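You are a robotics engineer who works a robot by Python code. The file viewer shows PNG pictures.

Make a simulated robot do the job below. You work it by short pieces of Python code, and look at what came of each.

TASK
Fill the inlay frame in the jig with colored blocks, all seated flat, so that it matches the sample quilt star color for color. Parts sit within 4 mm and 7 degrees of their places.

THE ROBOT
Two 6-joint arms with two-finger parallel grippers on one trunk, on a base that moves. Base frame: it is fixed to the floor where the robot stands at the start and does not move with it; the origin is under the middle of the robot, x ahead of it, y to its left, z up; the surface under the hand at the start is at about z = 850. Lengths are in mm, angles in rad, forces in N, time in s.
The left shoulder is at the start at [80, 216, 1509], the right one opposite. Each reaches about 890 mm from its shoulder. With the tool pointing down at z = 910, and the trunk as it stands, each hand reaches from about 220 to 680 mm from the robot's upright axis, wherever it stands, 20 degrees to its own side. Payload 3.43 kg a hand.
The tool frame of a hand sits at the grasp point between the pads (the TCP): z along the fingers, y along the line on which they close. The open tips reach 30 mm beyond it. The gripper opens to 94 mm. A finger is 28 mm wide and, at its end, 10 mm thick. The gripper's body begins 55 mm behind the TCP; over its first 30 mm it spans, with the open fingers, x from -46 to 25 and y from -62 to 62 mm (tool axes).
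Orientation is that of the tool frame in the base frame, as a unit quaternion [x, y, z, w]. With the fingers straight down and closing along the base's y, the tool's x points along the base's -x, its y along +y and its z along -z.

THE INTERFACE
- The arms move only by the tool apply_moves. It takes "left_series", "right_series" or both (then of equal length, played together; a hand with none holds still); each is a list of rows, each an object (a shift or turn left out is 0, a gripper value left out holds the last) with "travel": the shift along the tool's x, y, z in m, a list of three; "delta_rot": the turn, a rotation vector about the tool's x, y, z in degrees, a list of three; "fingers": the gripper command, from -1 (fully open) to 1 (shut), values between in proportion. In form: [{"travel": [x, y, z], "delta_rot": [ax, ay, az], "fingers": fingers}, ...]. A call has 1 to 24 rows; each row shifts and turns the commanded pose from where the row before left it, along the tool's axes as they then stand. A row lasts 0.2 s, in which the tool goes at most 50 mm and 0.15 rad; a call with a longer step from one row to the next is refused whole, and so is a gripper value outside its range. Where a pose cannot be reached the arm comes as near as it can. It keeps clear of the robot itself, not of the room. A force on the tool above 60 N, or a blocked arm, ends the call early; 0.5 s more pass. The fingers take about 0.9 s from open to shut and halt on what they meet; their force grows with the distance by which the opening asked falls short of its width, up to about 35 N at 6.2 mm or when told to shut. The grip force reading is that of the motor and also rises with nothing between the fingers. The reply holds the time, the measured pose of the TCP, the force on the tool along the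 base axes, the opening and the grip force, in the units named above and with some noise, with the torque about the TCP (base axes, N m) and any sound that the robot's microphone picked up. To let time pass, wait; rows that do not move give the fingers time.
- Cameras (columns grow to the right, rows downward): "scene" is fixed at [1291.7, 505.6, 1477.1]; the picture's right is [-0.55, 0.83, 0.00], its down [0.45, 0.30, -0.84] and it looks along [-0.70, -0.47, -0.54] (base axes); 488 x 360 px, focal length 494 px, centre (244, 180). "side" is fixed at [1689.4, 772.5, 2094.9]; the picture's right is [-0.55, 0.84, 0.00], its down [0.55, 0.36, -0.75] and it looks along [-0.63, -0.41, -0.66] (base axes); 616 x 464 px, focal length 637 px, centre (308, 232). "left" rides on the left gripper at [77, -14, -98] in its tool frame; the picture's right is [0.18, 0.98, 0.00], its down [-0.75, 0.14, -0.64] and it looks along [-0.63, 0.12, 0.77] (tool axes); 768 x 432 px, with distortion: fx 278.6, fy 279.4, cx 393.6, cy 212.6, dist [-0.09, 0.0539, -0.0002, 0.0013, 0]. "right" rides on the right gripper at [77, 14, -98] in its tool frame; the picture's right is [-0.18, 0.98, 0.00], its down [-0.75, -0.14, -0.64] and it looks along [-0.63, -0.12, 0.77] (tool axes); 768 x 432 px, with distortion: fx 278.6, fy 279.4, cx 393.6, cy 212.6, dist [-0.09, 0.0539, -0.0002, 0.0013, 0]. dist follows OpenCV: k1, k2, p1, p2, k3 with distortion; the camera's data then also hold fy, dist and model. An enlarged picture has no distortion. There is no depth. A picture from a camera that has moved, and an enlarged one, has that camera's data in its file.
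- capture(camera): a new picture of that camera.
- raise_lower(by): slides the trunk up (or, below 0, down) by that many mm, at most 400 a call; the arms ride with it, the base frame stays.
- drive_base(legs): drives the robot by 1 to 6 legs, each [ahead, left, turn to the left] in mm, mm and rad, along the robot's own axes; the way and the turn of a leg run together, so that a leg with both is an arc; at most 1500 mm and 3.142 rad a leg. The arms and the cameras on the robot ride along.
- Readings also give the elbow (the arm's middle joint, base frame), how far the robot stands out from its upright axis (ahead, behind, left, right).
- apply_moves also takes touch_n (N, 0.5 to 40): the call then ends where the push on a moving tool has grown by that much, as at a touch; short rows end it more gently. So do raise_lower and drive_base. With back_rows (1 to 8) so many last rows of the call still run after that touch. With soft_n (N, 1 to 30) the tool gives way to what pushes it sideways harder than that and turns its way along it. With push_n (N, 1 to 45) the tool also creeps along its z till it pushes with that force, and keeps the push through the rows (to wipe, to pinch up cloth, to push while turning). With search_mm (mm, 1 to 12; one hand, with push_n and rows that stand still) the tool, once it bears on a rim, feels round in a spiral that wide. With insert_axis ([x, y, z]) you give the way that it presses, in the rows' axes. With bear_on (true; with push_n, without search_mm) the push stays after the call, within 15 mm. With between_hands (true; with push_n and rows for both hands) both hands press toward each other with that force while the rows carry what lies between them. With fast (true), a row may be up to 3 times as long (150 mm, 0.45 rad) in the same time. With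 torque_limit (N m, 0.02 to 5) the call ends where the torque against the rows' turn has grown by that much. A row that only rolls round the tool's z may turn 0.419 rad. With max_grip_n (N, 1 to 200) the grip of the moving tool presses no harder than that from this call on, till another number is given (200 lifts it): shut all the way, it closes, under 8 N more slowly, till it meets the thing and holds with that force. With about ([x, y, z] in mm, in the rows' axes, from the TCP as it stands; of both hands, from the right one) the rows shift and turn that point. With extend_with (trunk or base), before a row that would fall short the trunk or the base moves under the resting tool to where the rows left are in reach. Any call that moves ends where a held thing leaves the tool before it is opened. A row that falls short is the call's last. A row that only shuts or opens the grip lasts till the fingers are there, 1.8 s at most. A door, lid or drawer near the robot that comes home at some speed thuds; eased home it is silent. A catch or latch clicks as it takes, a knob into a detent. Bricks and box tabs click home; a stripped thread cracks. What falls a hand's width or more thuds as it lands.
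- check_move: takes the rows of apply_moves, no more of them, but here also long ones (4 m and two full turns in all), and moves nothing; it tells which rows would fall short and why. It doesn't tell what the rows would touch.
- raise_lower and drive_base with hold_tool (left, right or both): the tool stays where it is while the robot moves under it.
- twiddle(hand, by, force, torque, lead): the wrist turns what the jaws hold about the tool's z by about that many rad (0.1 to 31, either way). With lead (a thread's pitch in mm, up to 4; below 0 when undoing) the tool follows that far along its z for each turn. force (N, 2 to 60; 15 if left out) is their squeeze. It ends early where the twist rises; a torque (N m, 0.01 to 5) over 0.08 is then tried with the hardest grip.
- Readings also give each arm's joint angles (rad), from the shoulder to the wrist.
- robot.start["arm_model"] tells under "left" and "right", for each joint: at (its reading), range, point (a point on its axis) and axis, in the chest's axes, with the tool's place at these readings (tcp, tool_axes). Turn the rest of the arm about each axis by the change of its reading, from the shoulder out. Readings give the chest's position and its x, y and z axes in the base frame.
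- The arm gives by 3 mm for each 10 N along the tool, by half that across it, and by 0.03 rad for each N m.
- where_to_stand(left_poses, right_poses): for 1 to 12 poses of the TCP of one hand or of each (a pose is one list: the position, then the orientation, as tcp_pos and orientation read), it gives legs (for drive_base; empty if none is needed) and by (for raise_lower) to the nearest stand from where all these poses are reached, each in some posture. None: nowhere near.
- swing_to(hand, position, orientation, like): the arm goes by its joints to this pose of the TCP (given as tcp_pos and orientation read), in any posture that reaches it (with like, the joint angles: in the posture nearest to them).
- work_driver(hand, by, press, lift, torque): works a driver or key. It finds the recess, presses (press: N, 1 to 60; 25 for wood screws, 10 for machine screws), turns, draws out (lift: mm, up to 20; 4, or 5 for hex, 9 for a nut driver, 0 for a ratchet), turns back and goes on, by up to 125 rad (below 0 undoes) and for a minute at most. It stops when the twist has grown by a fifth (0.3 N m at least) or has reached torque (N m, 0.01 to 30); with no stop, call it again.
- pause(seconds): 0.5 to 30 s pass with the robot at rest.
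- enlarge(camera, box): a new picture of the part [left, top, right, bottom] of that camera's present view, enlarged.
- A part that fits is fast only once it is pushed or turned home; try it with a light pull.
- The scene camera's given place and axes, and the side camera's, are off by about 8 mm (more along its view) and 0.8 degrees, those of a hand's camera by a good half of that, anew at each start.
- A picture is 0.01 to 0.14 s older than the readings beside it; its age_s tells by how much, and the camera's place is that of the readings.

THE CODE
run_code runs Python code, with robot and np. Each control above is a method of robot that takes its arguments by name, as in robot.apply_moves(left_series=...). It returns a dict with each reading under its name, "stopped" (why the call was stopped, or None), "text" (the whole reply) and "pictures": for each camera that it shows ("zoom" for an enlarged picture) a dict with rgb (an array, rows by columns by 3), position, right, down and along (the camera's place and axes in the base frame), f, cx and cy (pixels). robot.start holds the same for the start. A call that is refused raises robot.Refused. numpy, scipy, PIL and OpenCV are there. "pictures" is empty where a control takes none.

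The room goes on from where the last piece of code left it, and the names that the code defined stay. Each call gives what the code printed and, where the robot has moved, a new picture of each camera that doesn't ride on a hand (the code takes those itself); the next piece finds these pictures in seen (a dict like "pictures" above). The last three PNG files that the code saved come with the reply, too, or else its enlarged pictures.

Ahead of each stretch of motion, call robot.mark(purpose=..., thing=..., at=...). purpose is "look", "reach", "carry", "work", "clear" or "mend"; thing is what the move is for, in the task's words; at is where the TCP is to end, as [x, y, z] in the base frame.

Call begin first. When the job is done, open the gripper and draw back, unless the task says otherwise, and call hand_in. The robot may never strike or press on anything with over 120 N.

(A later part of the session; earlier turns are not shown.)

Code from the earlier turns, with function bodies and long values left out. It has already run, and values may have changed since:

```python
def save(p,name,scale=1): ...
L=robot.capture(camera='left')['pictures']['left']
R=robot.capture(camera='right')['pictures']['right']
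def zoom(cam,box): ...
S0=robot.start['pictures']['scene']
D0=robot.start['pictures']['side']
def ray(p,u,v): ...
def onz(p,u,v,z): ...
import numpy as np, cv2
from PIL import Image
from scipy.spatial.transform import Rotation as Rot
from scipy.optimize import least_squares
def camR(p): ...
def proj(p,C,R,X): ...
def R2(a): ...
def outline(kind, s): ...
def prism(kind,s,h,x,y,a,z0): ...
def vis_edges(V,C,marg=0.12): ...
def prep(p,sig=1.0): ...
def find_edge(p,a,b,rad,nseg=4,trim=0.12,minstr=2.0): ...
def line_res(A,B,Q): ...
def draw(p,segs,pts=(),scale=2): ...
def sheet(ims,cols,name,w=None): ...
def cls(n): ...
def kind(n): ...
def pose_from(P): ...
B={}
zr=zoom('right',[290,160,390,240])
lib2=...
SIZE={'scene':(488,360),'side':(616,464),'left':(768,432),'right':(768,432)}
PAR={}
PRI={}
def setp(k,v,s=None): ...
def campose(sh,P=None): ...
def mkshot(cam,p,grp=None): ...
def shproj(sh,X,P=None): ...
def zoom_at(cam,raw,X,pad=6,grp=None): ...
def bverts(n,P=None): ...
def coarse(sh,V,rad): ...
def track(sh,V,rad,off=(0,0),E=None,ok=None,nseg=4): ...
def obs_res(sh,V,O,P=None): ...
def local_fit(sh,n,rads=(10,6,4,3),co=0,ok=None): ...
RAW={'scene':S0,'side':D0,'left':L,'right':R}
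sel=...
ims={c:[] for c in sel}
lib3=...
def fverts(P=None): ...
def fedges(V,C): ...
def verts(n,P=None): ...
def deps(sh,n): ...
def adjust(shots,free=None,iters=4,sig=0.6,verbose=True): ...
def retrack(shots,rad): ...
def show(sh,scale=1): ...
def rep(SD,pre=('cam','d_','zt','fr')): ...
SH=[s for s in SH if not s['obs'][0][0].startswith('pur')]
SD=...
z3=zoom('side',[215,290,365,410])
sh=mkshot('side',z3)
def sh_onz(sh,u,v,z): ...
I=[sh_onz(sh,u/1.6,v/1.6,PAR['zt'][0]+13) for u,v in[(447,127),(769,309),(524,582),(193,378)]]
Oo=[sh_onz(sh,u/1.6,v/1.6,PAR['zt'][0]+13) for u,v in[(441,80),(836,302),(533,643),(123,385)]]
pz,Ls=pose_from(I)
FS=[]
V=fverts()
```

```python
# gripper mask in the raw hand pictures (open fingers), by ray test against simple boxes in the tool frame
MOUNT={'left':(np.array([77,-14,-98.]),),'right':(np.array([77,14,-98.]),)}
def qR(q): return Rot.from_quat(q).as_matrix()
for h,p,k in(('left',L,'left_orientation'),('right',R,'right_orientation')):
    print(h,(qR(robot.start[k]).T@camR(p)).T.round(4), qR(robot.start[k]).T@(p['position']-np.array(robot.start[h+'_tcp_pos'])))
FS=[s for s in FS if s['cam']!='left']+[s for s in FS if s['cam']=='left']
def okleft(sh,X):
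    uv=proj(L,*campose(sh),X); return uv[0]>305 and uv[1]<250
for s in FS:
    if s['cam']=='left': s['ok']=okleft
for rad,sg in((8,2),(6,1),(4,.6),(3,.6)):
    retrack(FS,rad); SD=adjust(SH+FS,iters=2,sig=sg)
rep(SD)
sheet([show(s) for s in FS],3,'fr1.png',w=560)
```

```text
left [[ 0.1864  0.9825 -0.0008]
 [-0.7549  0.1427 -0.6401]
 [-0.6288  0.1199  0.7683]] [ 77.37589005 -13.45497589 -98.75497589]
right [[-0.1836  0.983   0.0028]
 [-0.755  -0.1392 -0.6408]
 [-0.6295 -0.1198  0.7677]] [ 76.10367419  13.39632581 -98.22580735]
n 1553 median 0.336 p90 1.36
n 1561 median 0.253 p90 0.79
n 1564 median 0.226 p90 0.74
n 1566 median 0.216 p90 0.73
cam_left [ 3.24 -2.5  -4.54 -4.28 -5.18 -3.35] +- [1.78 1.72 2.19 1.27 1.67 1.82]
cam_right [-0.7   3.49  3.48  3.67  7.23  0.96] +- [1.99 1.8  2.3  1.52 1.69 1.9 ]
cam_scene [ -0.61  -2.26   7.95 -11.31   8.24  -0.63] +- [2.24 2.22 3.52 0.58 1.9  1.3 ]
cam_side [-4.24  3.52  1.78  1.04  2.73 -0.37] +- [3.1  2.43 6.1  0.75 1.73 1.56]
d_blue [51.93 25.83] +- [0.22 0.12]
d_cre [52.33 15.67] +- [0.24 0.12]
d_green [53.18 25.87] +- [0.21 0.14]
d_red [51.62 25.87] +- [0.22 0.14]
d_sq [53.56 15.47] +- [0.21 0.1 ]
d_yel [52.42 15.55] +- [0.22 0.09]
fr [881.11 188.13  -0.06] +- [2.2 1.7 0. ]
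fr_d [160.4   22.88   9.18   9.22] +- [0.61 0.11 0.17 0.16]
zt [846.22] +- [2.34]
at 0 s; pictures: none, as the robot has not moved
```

View /workdir/runs/start0/fr1.png

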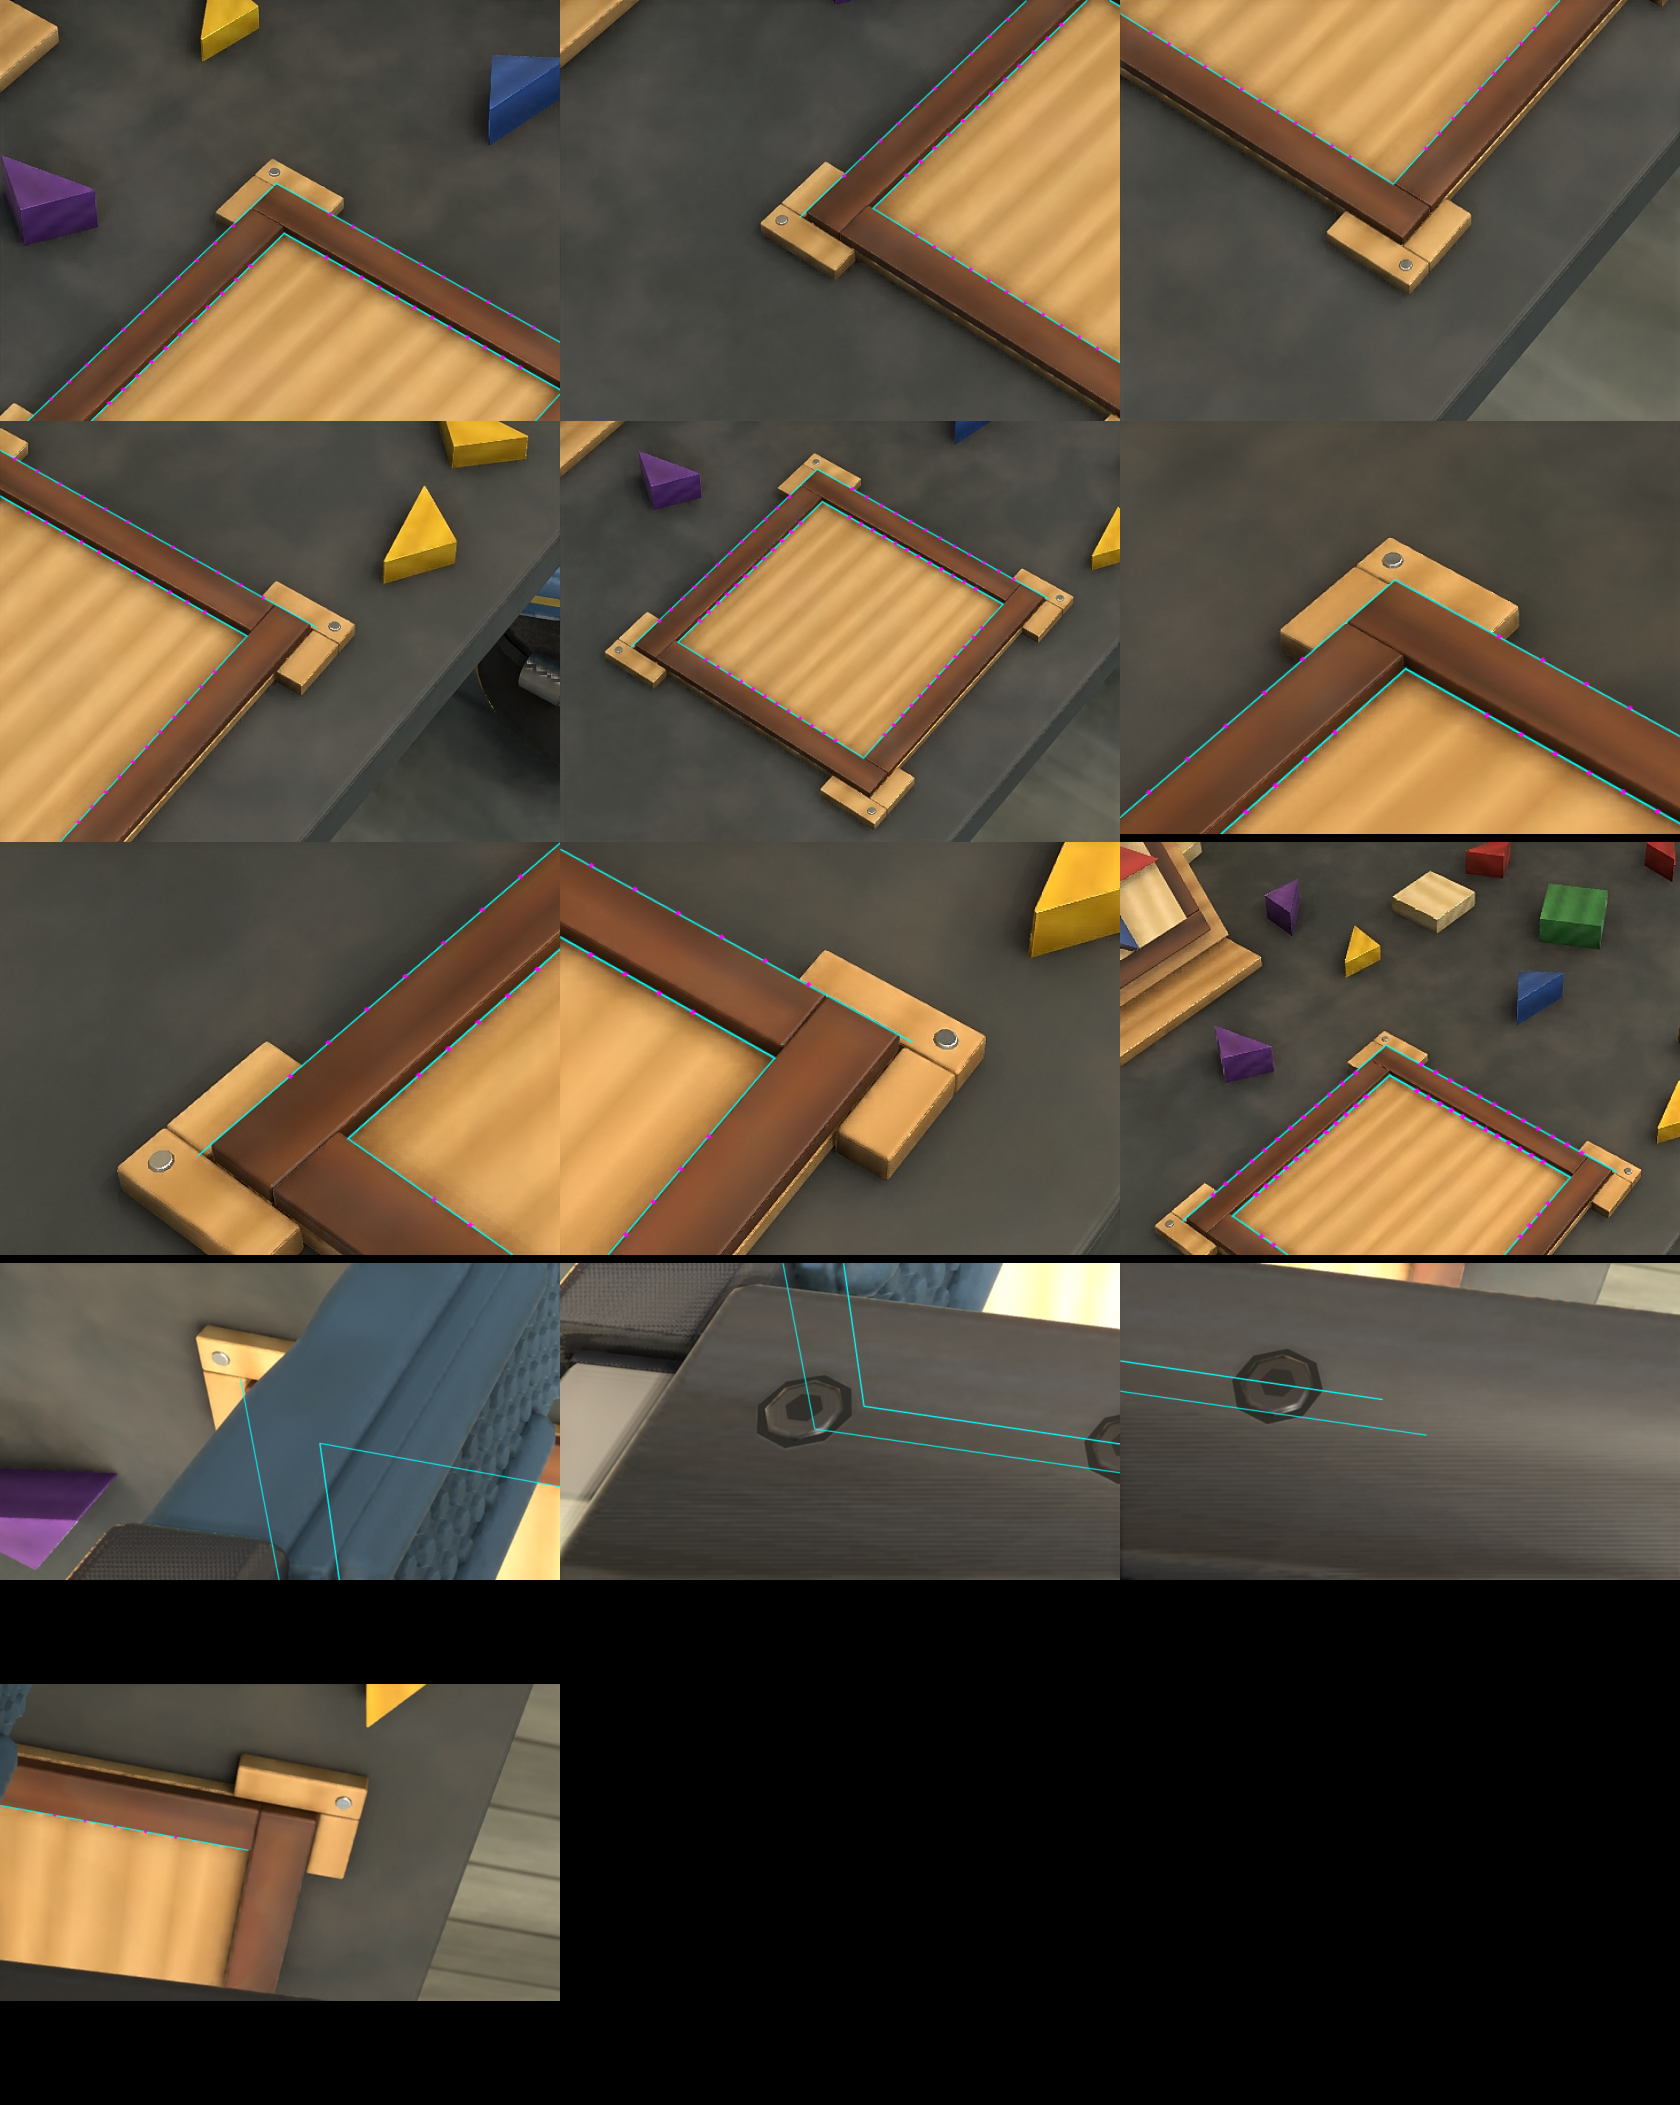

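```python
s1=[s for s in FS if s['cam']=='scene']
Image.fromarray(cv2.resize(s1[0]['p']['rgb'],None,fx=2.4,fy=2.4,interpolation=cv2.INTER_CUBIC)).save('a1.png')
Image.fromarray(cv2.resize(s1[2]['p']['rgb'],None,fx=2.4,fy=2.4,interpolation=cv2.INTER_CUBIC)).save('a2.png')
Image.fromarray(cv2.resize(FS[-1]['p']['rgb'],None,fx=1.6,fy=1.6,interpolation=cv2.INTER_CUBIC)).save('a3.png')
_=robot.capture(camera='scene')
```

```text
at 0 s; pictures: a1.png, a2.png, a3.png
```

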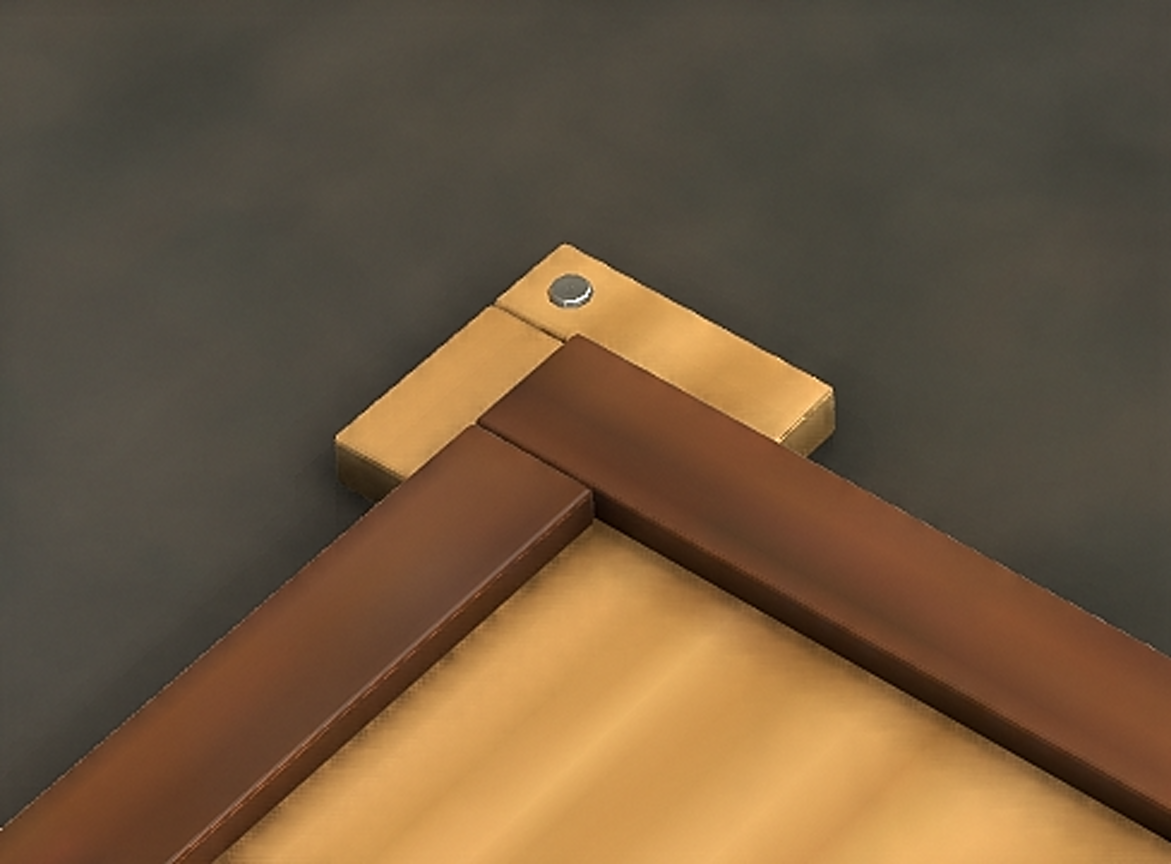

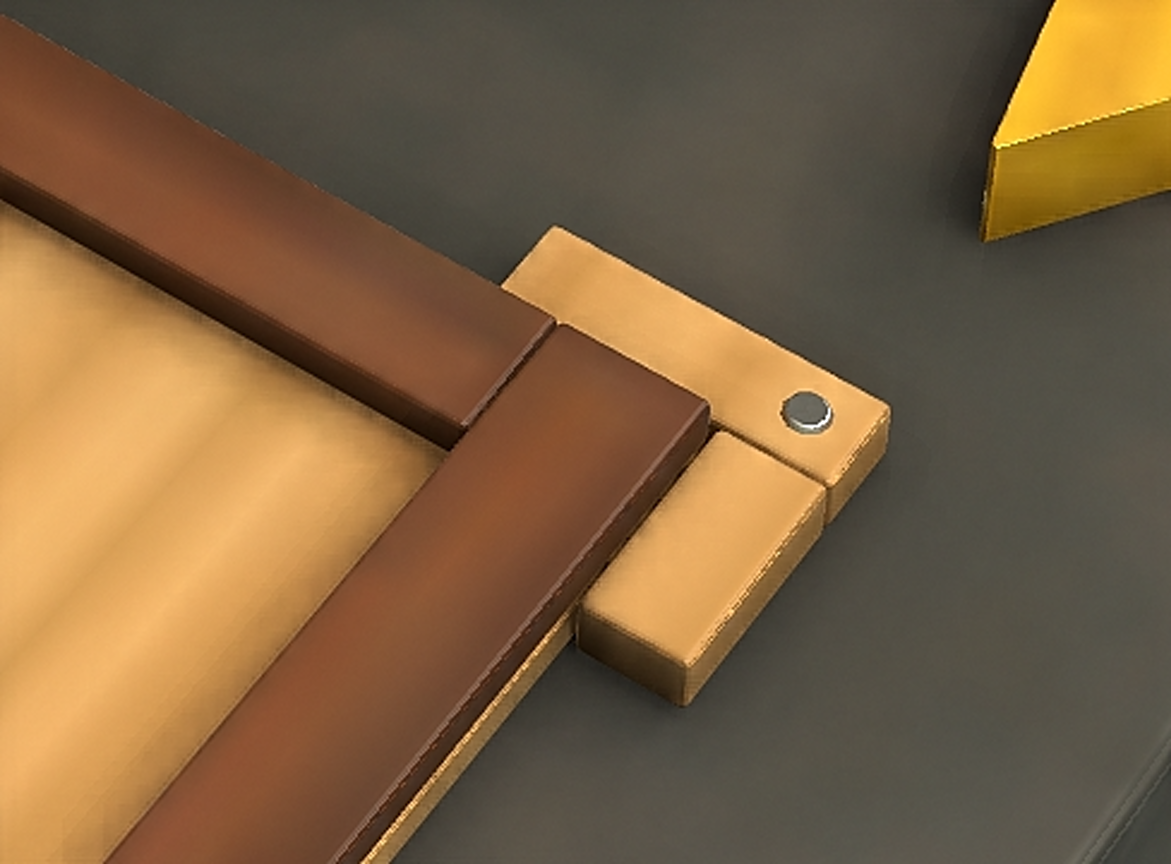

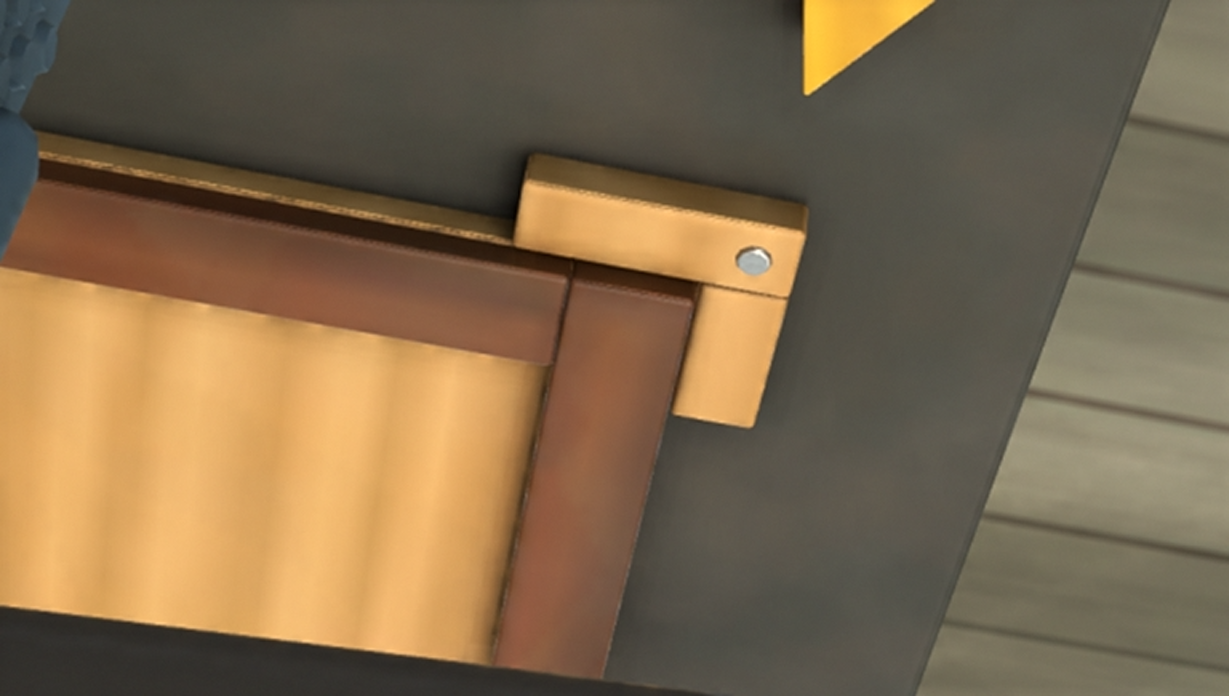

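```python
def fedges(V,C):
    E=[]
    for i in range(4):
        j=(i+1)%4; d=V[j]-V[i]; nr=np.array([d[1],-d[0],0]); nr/=np.linalg.norm(nr)
        w=C-(V[i]+V[j])/2; f=nr@w/np.linalg.norm(w)
        if f>0.03: E.append((i,j))
        if f<-0.05: E+= [(4+i,4+j)]
        if f<-0.03: E.append((8+i,8+j))
    return E
setp('fr_d',[162.5,19.5,5,10],[10,10,.15,.15])
FS=[s for s in FS if s['cam']!='left']+[FS[-1]]
for rad,sg in((8,2),(6,1),(4,.6),(3,.6)):
    retrack(FS,rad); SD=adjust(SH+FS,iters=2,sig=sg)
rep(SD); print(np.degrees(PAR['fr'][2]))
s=s1[0]; a=sh_onz(s,594/2.4,520/2.4,PAR['zt'][0]+5); print(a,[ (h,(shproj(s,a+[0,0,h])*2.4).round()) for h in(4,5,6)])
# arm model
AM=robot.start['arm_model']
def fk(hand,q):
    m=AM[hand]; Rr=np.eye(3); t=np.zeros(3); pts=[]
    for i in range(7):
        ax=np.array(m['axis'][i]); p=np.array(m['point'][i]); pts.append(Rr@p+t)
        if not ax.any(): continue
        Ri=Rot.from_rotvec(ax/np.linalg.norm(ax)*(q[i]-m['at'][i])).as_matrix()
        t=Rr@(p-Ri@p)+t; Rr=Rr@Ri
    return Rr@np.array(m['tcp'])+t, Rr@np.array(m['tool_axes']).T, pts
tab={}
for q2 in np.arange(-1.1,2.15,.01):
    for q4 in np.arange(.05,2.55,.01):
        if abs(q2+q4)>1.99: continue
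        m=AM['right']
        # planar version
        u=np.array([np.hypot(215.2-79.6,-190.3+215.7),-337.2]); v=np.array([np.hypot(514.2-215.2,-134.2+190.3),98.3])
        e=R2(q2-m['at'][1])@u; w=e+R2(q2-m['at'][1]+q4-m['at'][3])@v
        k=int(round(-w[1]/20)*20); tab.setdefault(k,[]).append((w[0],q4,e[1]))
for k in sorted(tab):
    if 0<=k<=460:
        a=np.array(tab[k]); print('shoulder over wrist',k,'shoulder z for tcp 885:',885+205+k,'r',a[:,0].min().round(),a[:,0].max().round(), 'r(q4>0.45)',a[a[:,1]>.45,0].max().round())
```

```text
n 1445 median 0.278 p90 0.86
n 1448 median 0.22 p90 0.82
n 1450 median 0.197 p90 0.78
n 1445 median 0.187 p90 0.73
cam_left [ 3.17 -2.23 -4.08 -3.6  -5.91 -2.61] +- [1.78 1.72 2.19 1.29 1.67 1.83]
cam_right [-0.89  3.46  3.69  3.8   6.96  1.27] +- [1.99 1.8  2.3  1.52 1.69 1.9 ]
cam_scene [ -0.56  -1.97   8.24 -11.29   8.02   0.18] +- [2.24 2.23 3.51 0.6  1.9  1.31]
cam_side [-2.91  2.64  2.16  0.45  1.9   0.97] +- [3.1  2.44 6.09 0.78 1.73 1.56]
d_blue [51.93 25.83] +- [0.22 0.12]
d_cre [52.32 15.69] +- [0.24 0.12]
d_green [53.22 25.84] +- [0.21 0.14]
d_red [51.62 25.85] +- [0.22 0.14]
d_sq [53.57 15.46] +- [0.21 0.1 ]
d_yel [52.44 15.56] +- [0.22 0.09]
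fr [879.79 186.67  -0.06] +- [2.18 1.7  0.  ]
fr_d [163.51  19.55   5.03  10.01] +- [0.62 0.17 0.15 0.15]
zt [845.94] +- [2.34]
-3.50433094789043
[793.47091438 109.78121529 850.93636197] [(4, array([593., 496.])), (5, array([593., 490.])), (6, array([592., 484.]))]
shoulder over wrist 0 shoulder z for tcp 885: 1090 r 656.0 684.0 r(q4>0.45) 679.0
shoulder over wrist 20 shoulder z for tcp 885: 1110 r 650.0 684.0 r(q4>0.45) 679.0
shoulder over wrist 40 shoulder z for tcp 885: 1130 r 642.0 683.0 r(q4>0.45) 679.0
shoulder over wrist 60 shoulder z for tcp 885: 1150 r 633.0 682.0 r(q4>0.45) 677.0
shoulder over wrist 80 shoulder z for tcp 885: 1170 r 622.0 680.0 r(q4>0.45) 675.0
shoulder over wrist 100 shoulder z for tcp 885: 1190 r 609.0 678.0 r(q4>0.45) 673.0
shoulder over wrist 120 shoulder z for tcp 885: 1210 r 596.0 675.0 r(q4>0.45) 670.0
shoulder over wrist 140 shoulder z for tcp 885: 1230 r 580.0 671.0 r(q4>0.45) 666.0
shoulder over wrist 160 shoulder z for tcp 885: 1250 r 560.0 667.0 r(q4>0.45) 662.0
shoulder over wrist 180 shoulder z for tcp 885: 1270 r 539.0 662.0 r(q4>0.45) 657.0
shoulder over wrist 200 shoulder z for tcp 885: 1290 r 509.0 657.0 r(q4>0.45) 652.0
shoulder over wrist 220 shoulder z for tcp 885: 1310 r 478.0 651.0 r(q4>0.45) 646.0
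shoulder over wrist 240 shoulder z for tcp 885: 1330 r 116.0 644.0 r(q4>0.45) 638.0
shoulder over wrist 260 shoulder z for tcp 885: 1350 r 56.0 636.0 r(q4>0.45) 631.0
shoulder over wrist 280 shoulder z for tcp 885: 1370 r 1.0 628.0 r(q4>0.45) 623.0
shoulder over wrist 300 shoulder z for tcp 885: 1390 r -7.0 619.0 r(q4>0.45) 613.0
shoulder over wrist 320 shoulder z for tcp 885: 1410 r -600.0 609.0 r(q4>0.45) 604.0
shoulder over wrist 340 shoulder z for tcp 885: 1430 r -596.0 599.0 r(q4>0.45) 593.0
shoulder over wrist 360 shoulder z for tcp 885: 1450 r -586.0 588.0 r(q4>0.45) 581.0
shoulder over wrist 380 shoulder z for tcp 885: 1470 r -574.0 575.0 r(q4>0.45) 568.0
shoulder over wrist 400 shoulder z for tcp 885: 1490 r -562.0 562.0 r(q4>0.45) 554.0
shoulder over wrist 420 shoulder z for tcp 885: 1510 r -547.0 547.0 r(q4>0.45) 541.0
shoulder over wrist 440 shoulder z for tcp 885: 1530 r -532.0 531.0 r(q4>0.45) 524.0
shoulder over wrist 460 shoulder z for tcp 885: 1550 r -515.0 515.0 r(q4>0.45) 508.0
at 0 s; pictures: none, as the robot has not moved
```

```python
sS=mkshot('scene',S0); sD=mkshot('side',D0); zt=PAR['zt'][0]
def shray(sh,u,v):
    C,R=campose(sh); p=sh['p']
    if p.get('dist') is not None:
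        K=np.array([[p['f'],0,p['cx']],[0,p['fy'],p['cy']],[0,0,1]]); x,y=cv2.undistortPoints(np.array([[[u,v]]],float),K,np.array(p['dist'],float))[0,0]
    else: x,y=(u-p['cx'])/p['f'],(v-p['cy'])/p['f']
    d=R@np.array([x,y,1]); return C,d/np.linalg.norm(d)
def tri(rs):
    A=sum(np.eye(3)-np.outer(d,d) for o,d in rs); b=sum((np.eye(3)-np.outer(d,d))@o for o,d in rs); return np.linalg.solve(A,b)
for n,(u,v,z) in dict(base_fr=(441,578,zt+10),base_fl=(311,686,zt+10),base_bl=(203,622,zt+10),t1=(506,343,zt),t2=(897,513,zt),t3=(555,922,zt),t4=(0,710,zt),leg=(788,882,0),leg2=(1055,181,0),c1=(1231,927,0),c2=(1231,464,0),c3=(700,927,0)).items():
    print(n,sh_onz(sD,u/2,v/2,z).round())
print('top right',tri([shray(sD,317/2,391/2),shray(sS,160/2.2,227/2.2)]).round())
sR=mkshot('right',R)
for u,v in[(513,357),(703,341)]:
    o,d=shray(sR,u/1.5,v/1.5); print('base by right cam',(o+d*(zt+10-o[2])/d[2]).round())
def toolq(psi):  # fingers down; psi = direction of the tool's y in the base frame minus 90 deg
    return (Rot.from_euler('z',psi)*Rot.from_quat([0,1,0,0])).as_quat()
def P_(x,y,z=885,psi=-1.0): return [x,y,z]+list(toolq(psi))
frp=[P_(930,130),P_(935,238),P_(830,243)]
far=[P_(377,-242),P_(562,-264),P_(667,-244),P_(332,-176)]
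near=[P_(382,247),P_(415,324),P_(515,295),P_(632,299),P_(714,302)]
mid=[P_(414,167),P_(551,134),P_(663,166)]
for nm,ps in dict(far=frp+far,farmid=frp+far+mid,near=frp+near,nearmid=frp+near+mid+[P_(596,14)],all=frp[:2]+far[:3]+near).items():
    print(nm,robot.where_to_stand(right_poses=ps)['text'])
T1=mkshot('right',zoom('right',[250,130,378,230])); T2=mkshot('right',zoom('right',[440,100,568,200]))
save(T1['p'],'a.png',1.5); save(T2['p'],'b.png',1.5)
```

```text
base_fr [821. -73. 856.]
base_fl [1052.  -92.  856.]
base_bl [1050. -282.  856.]
t1 [ 330. -332.  846.]
t2 [359. 384. 846.]
t3 [1141.  337.  846.]
t4 [1281. -390.  846.]
leg [472. 352.   0.]
leg2 [-2349.   -92.     0.]
c1 [ 125. 1048.    0.]
c2 [-1167.   751.     0.]
c3 [635. 263.   0.]
top right [ 760. -268. 1069.]
base by right cam [ 730. -254.  856.]
base by right cam [744. -60. 856.]
far legs: None
by: None
farmid legs: None
by: None
near legs: None
by: None
nearmid legs: None
by: None
all legs: None
by: None
at 0 s; pictures: scene, side, a.png, b.png
```

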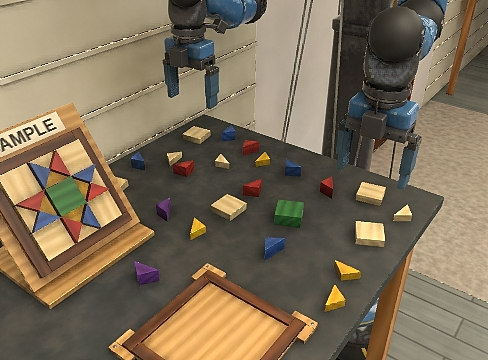

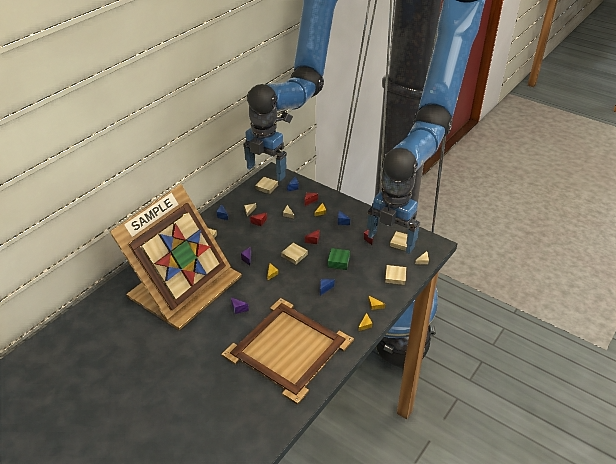

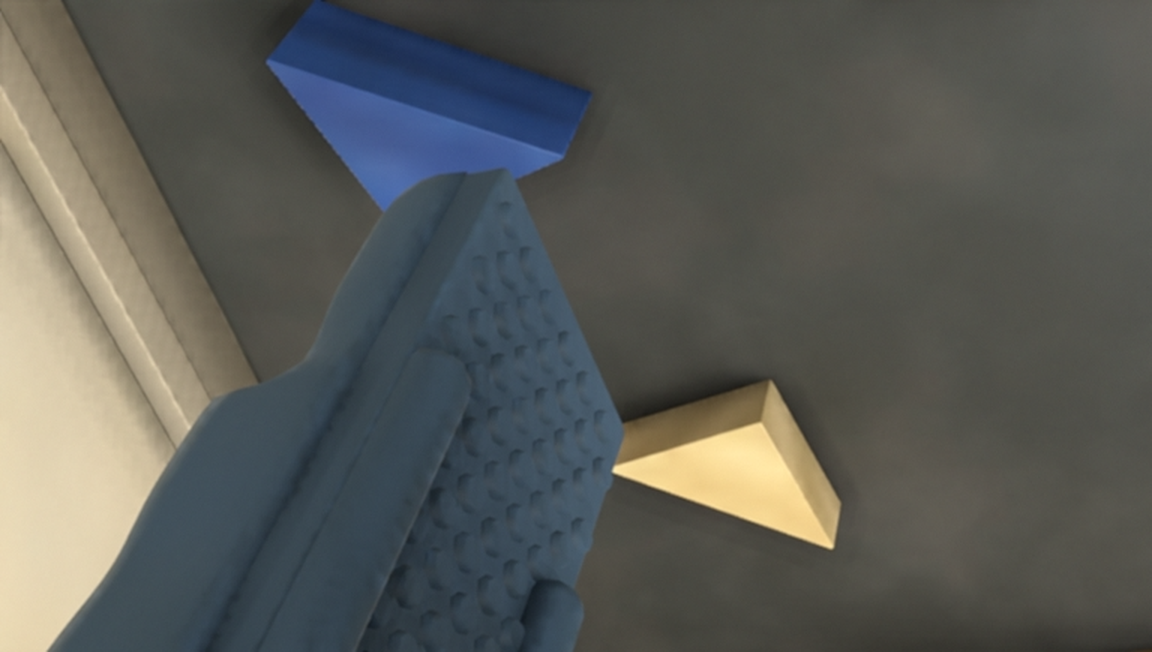

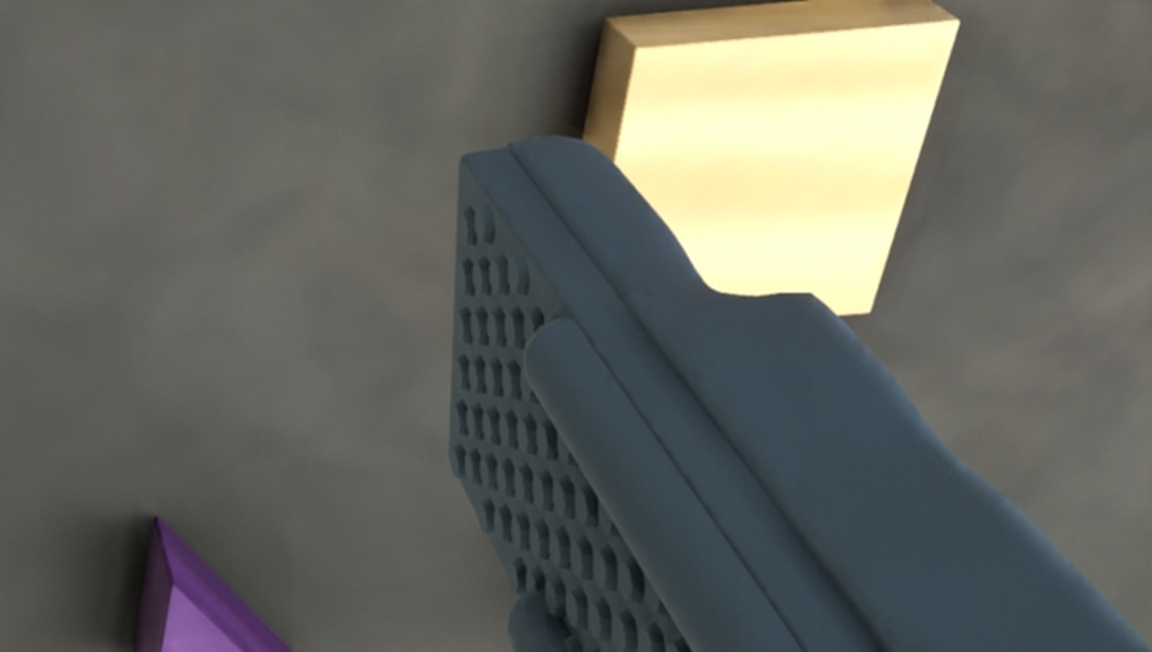

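```python
for n,(u,v,z) in dict(base_fr=(241.5,274,zt+10),base_fl=(179.5,325,zt+10),base_bl=(127.5,294,zt+10),t1=(271.5,163.5,zt),t2=(457,243.5,zt),t3=(275,463,zt),t4=(0,356,zt),leg=(405,417,0),c1=(615,463,0),c2=(615,232,0),c3=(300,463,0)).items():
    print(n,sh_onz(sD,u,v,z).round())
print('top right',tri([shray(sD,182,185.5),shray(sS,73,103)]).round())
def wts(**k):
    r=robot.where_to_stand(**k); return r['legs'],r['by']
for ps in ([frp[0]],[frp[2]],frp,[frp[2],near[0]],[P_(760,100)],[P_(800,0)],[P_(800,-100,1100)],[P_(700,-244)]):
    print([p[:3] for p in ps],'R',wts(right_poses=ps),'L',wts(left_poses=ps))
# finger tip corners -> camera mount
tips=[(T1,(509,168),(1,-1)),(T1,(624,432),(-1,-1)),(T2,(460,154),(1,1)),(T2,(450,470),(-1,1))]
Rt=qR([0,1,0,0]); Rm_r=np.array([[-0.1843,0.9829,0],[-0.7537,-0.1413,-0.6419],[-0.6309,-0.1183,0.7668]]).T
print((Rt.T@camR(R)).T.round(4),(Rt.T@camR(L)).T.round(4))
for sh,(u,v),(sx,sy) in tips:
    o,d=shray(sh,u/1.5,v/1.5); Rtool=sh['R']@Rm_r.T; tcp=sh['C']-Rtool@np.array([77,14,-98.])
    o=Rtool.T@(o-tcp); d=Rtool.T@d; print(sx,sy,(o+d*(30-o[2])/d[2]).round(2),o.round(2))
```

```text
base_fr [745. -61. 856.]
base_fl [976. -81. 856.]
base_bl [ 970. -269.  856.]
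t1 [ 258. -307.  846.]
t2 [294. 383. 846.]
t3 [1147.  335.  846.]
t4 [1283. -388.  846.]
leg [360. 341.   0.]
c1 [ 124. 1046.    0.]
c2 [-1166.   749.     0.]
c3 [730. 114.   0.]
top right [ 740. -242. 1082.]
[[930, 130, 885]] R ([[600.0, 600.0, 0.0]], 0.0) L ([[675.0, 525.0, 0.0], [0.0, 0.0, -1.047]], -100.0)
[[830, 243, 885]] R ([[375.0, 675.0, 0.0]], -100.0) L ([[75.0, 75.0, 0.0], [0.0, 0.0, -1.047]], -200.0)
[[930, 130, 885], [935, 238, 885], [830, 243, 885]] R ([[675.0, 525.0, 0.0], [0.0, 0.0, -0.262]], 0.0) L ([[675.0, 525.0, 0.0], [0.0, 0.0, -1.047]], -100.0)
[[830, 243, 885], [382, 247, 885]] R ([[375.0, 750.0, 0.0]], -100.0) L ([[375.0, 675.0, 0.0], [0.0, 0.0, -1.571]], -100.0)
[[760, 100, 885]] R ([[75.0, 75.0, 0.0], [0.0, 0.0, 0.524]], -200.0) L ([[75.0, 75.0, 0.0], [0.0, 0.0, -0.524]], -200.0)
[[800, 0, 885]] R ([[75.0, 75.0, 0.0], [0.0, 0.0, 1.047]], -200.0) L ([[75.0, 75.0, 0.0], [0.0, 0.0, -1.047]], -200.0)
[[800, -100, 1100]] R ([[75.0, 75.0, 0.0], [0.0, 0.0, 1.047]], 0.0) L ([[75.0, 75.0, 0.0], [0.0, 0.0, -1.047]], 0.0)
[[700, -244, 885]] R ([[75.0, 75.0, 0.0], [0.0, 0.0, 0.262]], -200.0) L ([[0.0, 0.0, -1.571]], -200.0)
[[-0.1836  0.983   0.0005]
 [-0.7537 -0.1405 -0.6421]
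 [-0.6311 -0.1183  0.7667]] [[ 0.1844  0.9829 -0.0004]
 [-0.7539  0.1412 -0.6416]
 [-0.6306  0.1186  0.767 ]]
1 -1 [ 14.31 -45.06  30.  ] [ 72.23  12.2  -97.39]
-1 -1 [-12.05 -45.13  30.  ] [ 72.23  12.2  -97.39]
1 1 [14.53 47.56 30.  ] [ 72.23  12.2  -97.39]
-1 1 [-13.07  47.64  30.  ] [ 72.23  12.2  -97.39]
at 0 s; pictures: scene, side
```

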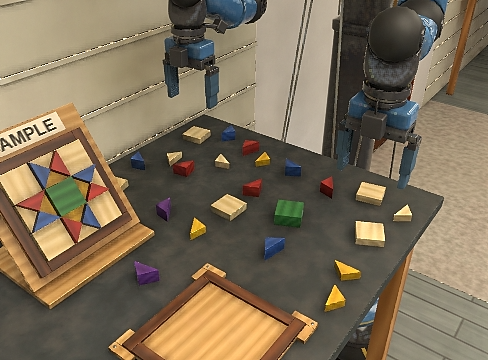

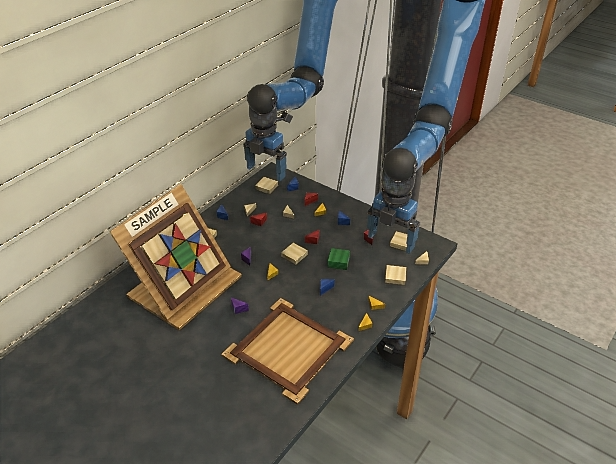

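```python
sL=mkshot('left',L)
for u,v in[(915,422),(1040,443),(995,472),(850,455),(1150,405)]:
    o,d=shray(sL,u/1.5,v/1.5); print('floor by left cam',(o+d*(0-o[2])/d[2]).round())
for u,v in[(258,0),(395,283),(330,145)]:
    o,d=shray(sR,u/1.5,v/1.5); print('table back edge',(o+d*(zt-o[2])/d[2]).round())
zw=mkshot('side',zoom('side',[150,120,330,260])); save(zw['p'],'a.png',2)
zw2=mkshot('right',zoom('right',[60,0,420,290])); save(zw2['p'],'b.png',1.6)
zw3=mkshot('side',zoom('side',[90,170,260,340])); save(zw3['p'],'c.png',2)
```

```text
floor by left cam [1811. 2097.    0.]
floor by left cam [1843. 2792.    0.]
floor by left cam [2128. 2820.    0.]
floor by left cam [2126. 1954.    0.]
floor by left cam [1496. 2898.    0.]
table back edge [ 416. -322.  846.]
table back edge [ 626. -339.  846.]
table back edge [ 500. -329.  846.]
at 0 s; pictures: a.png, b.png, c.png
```

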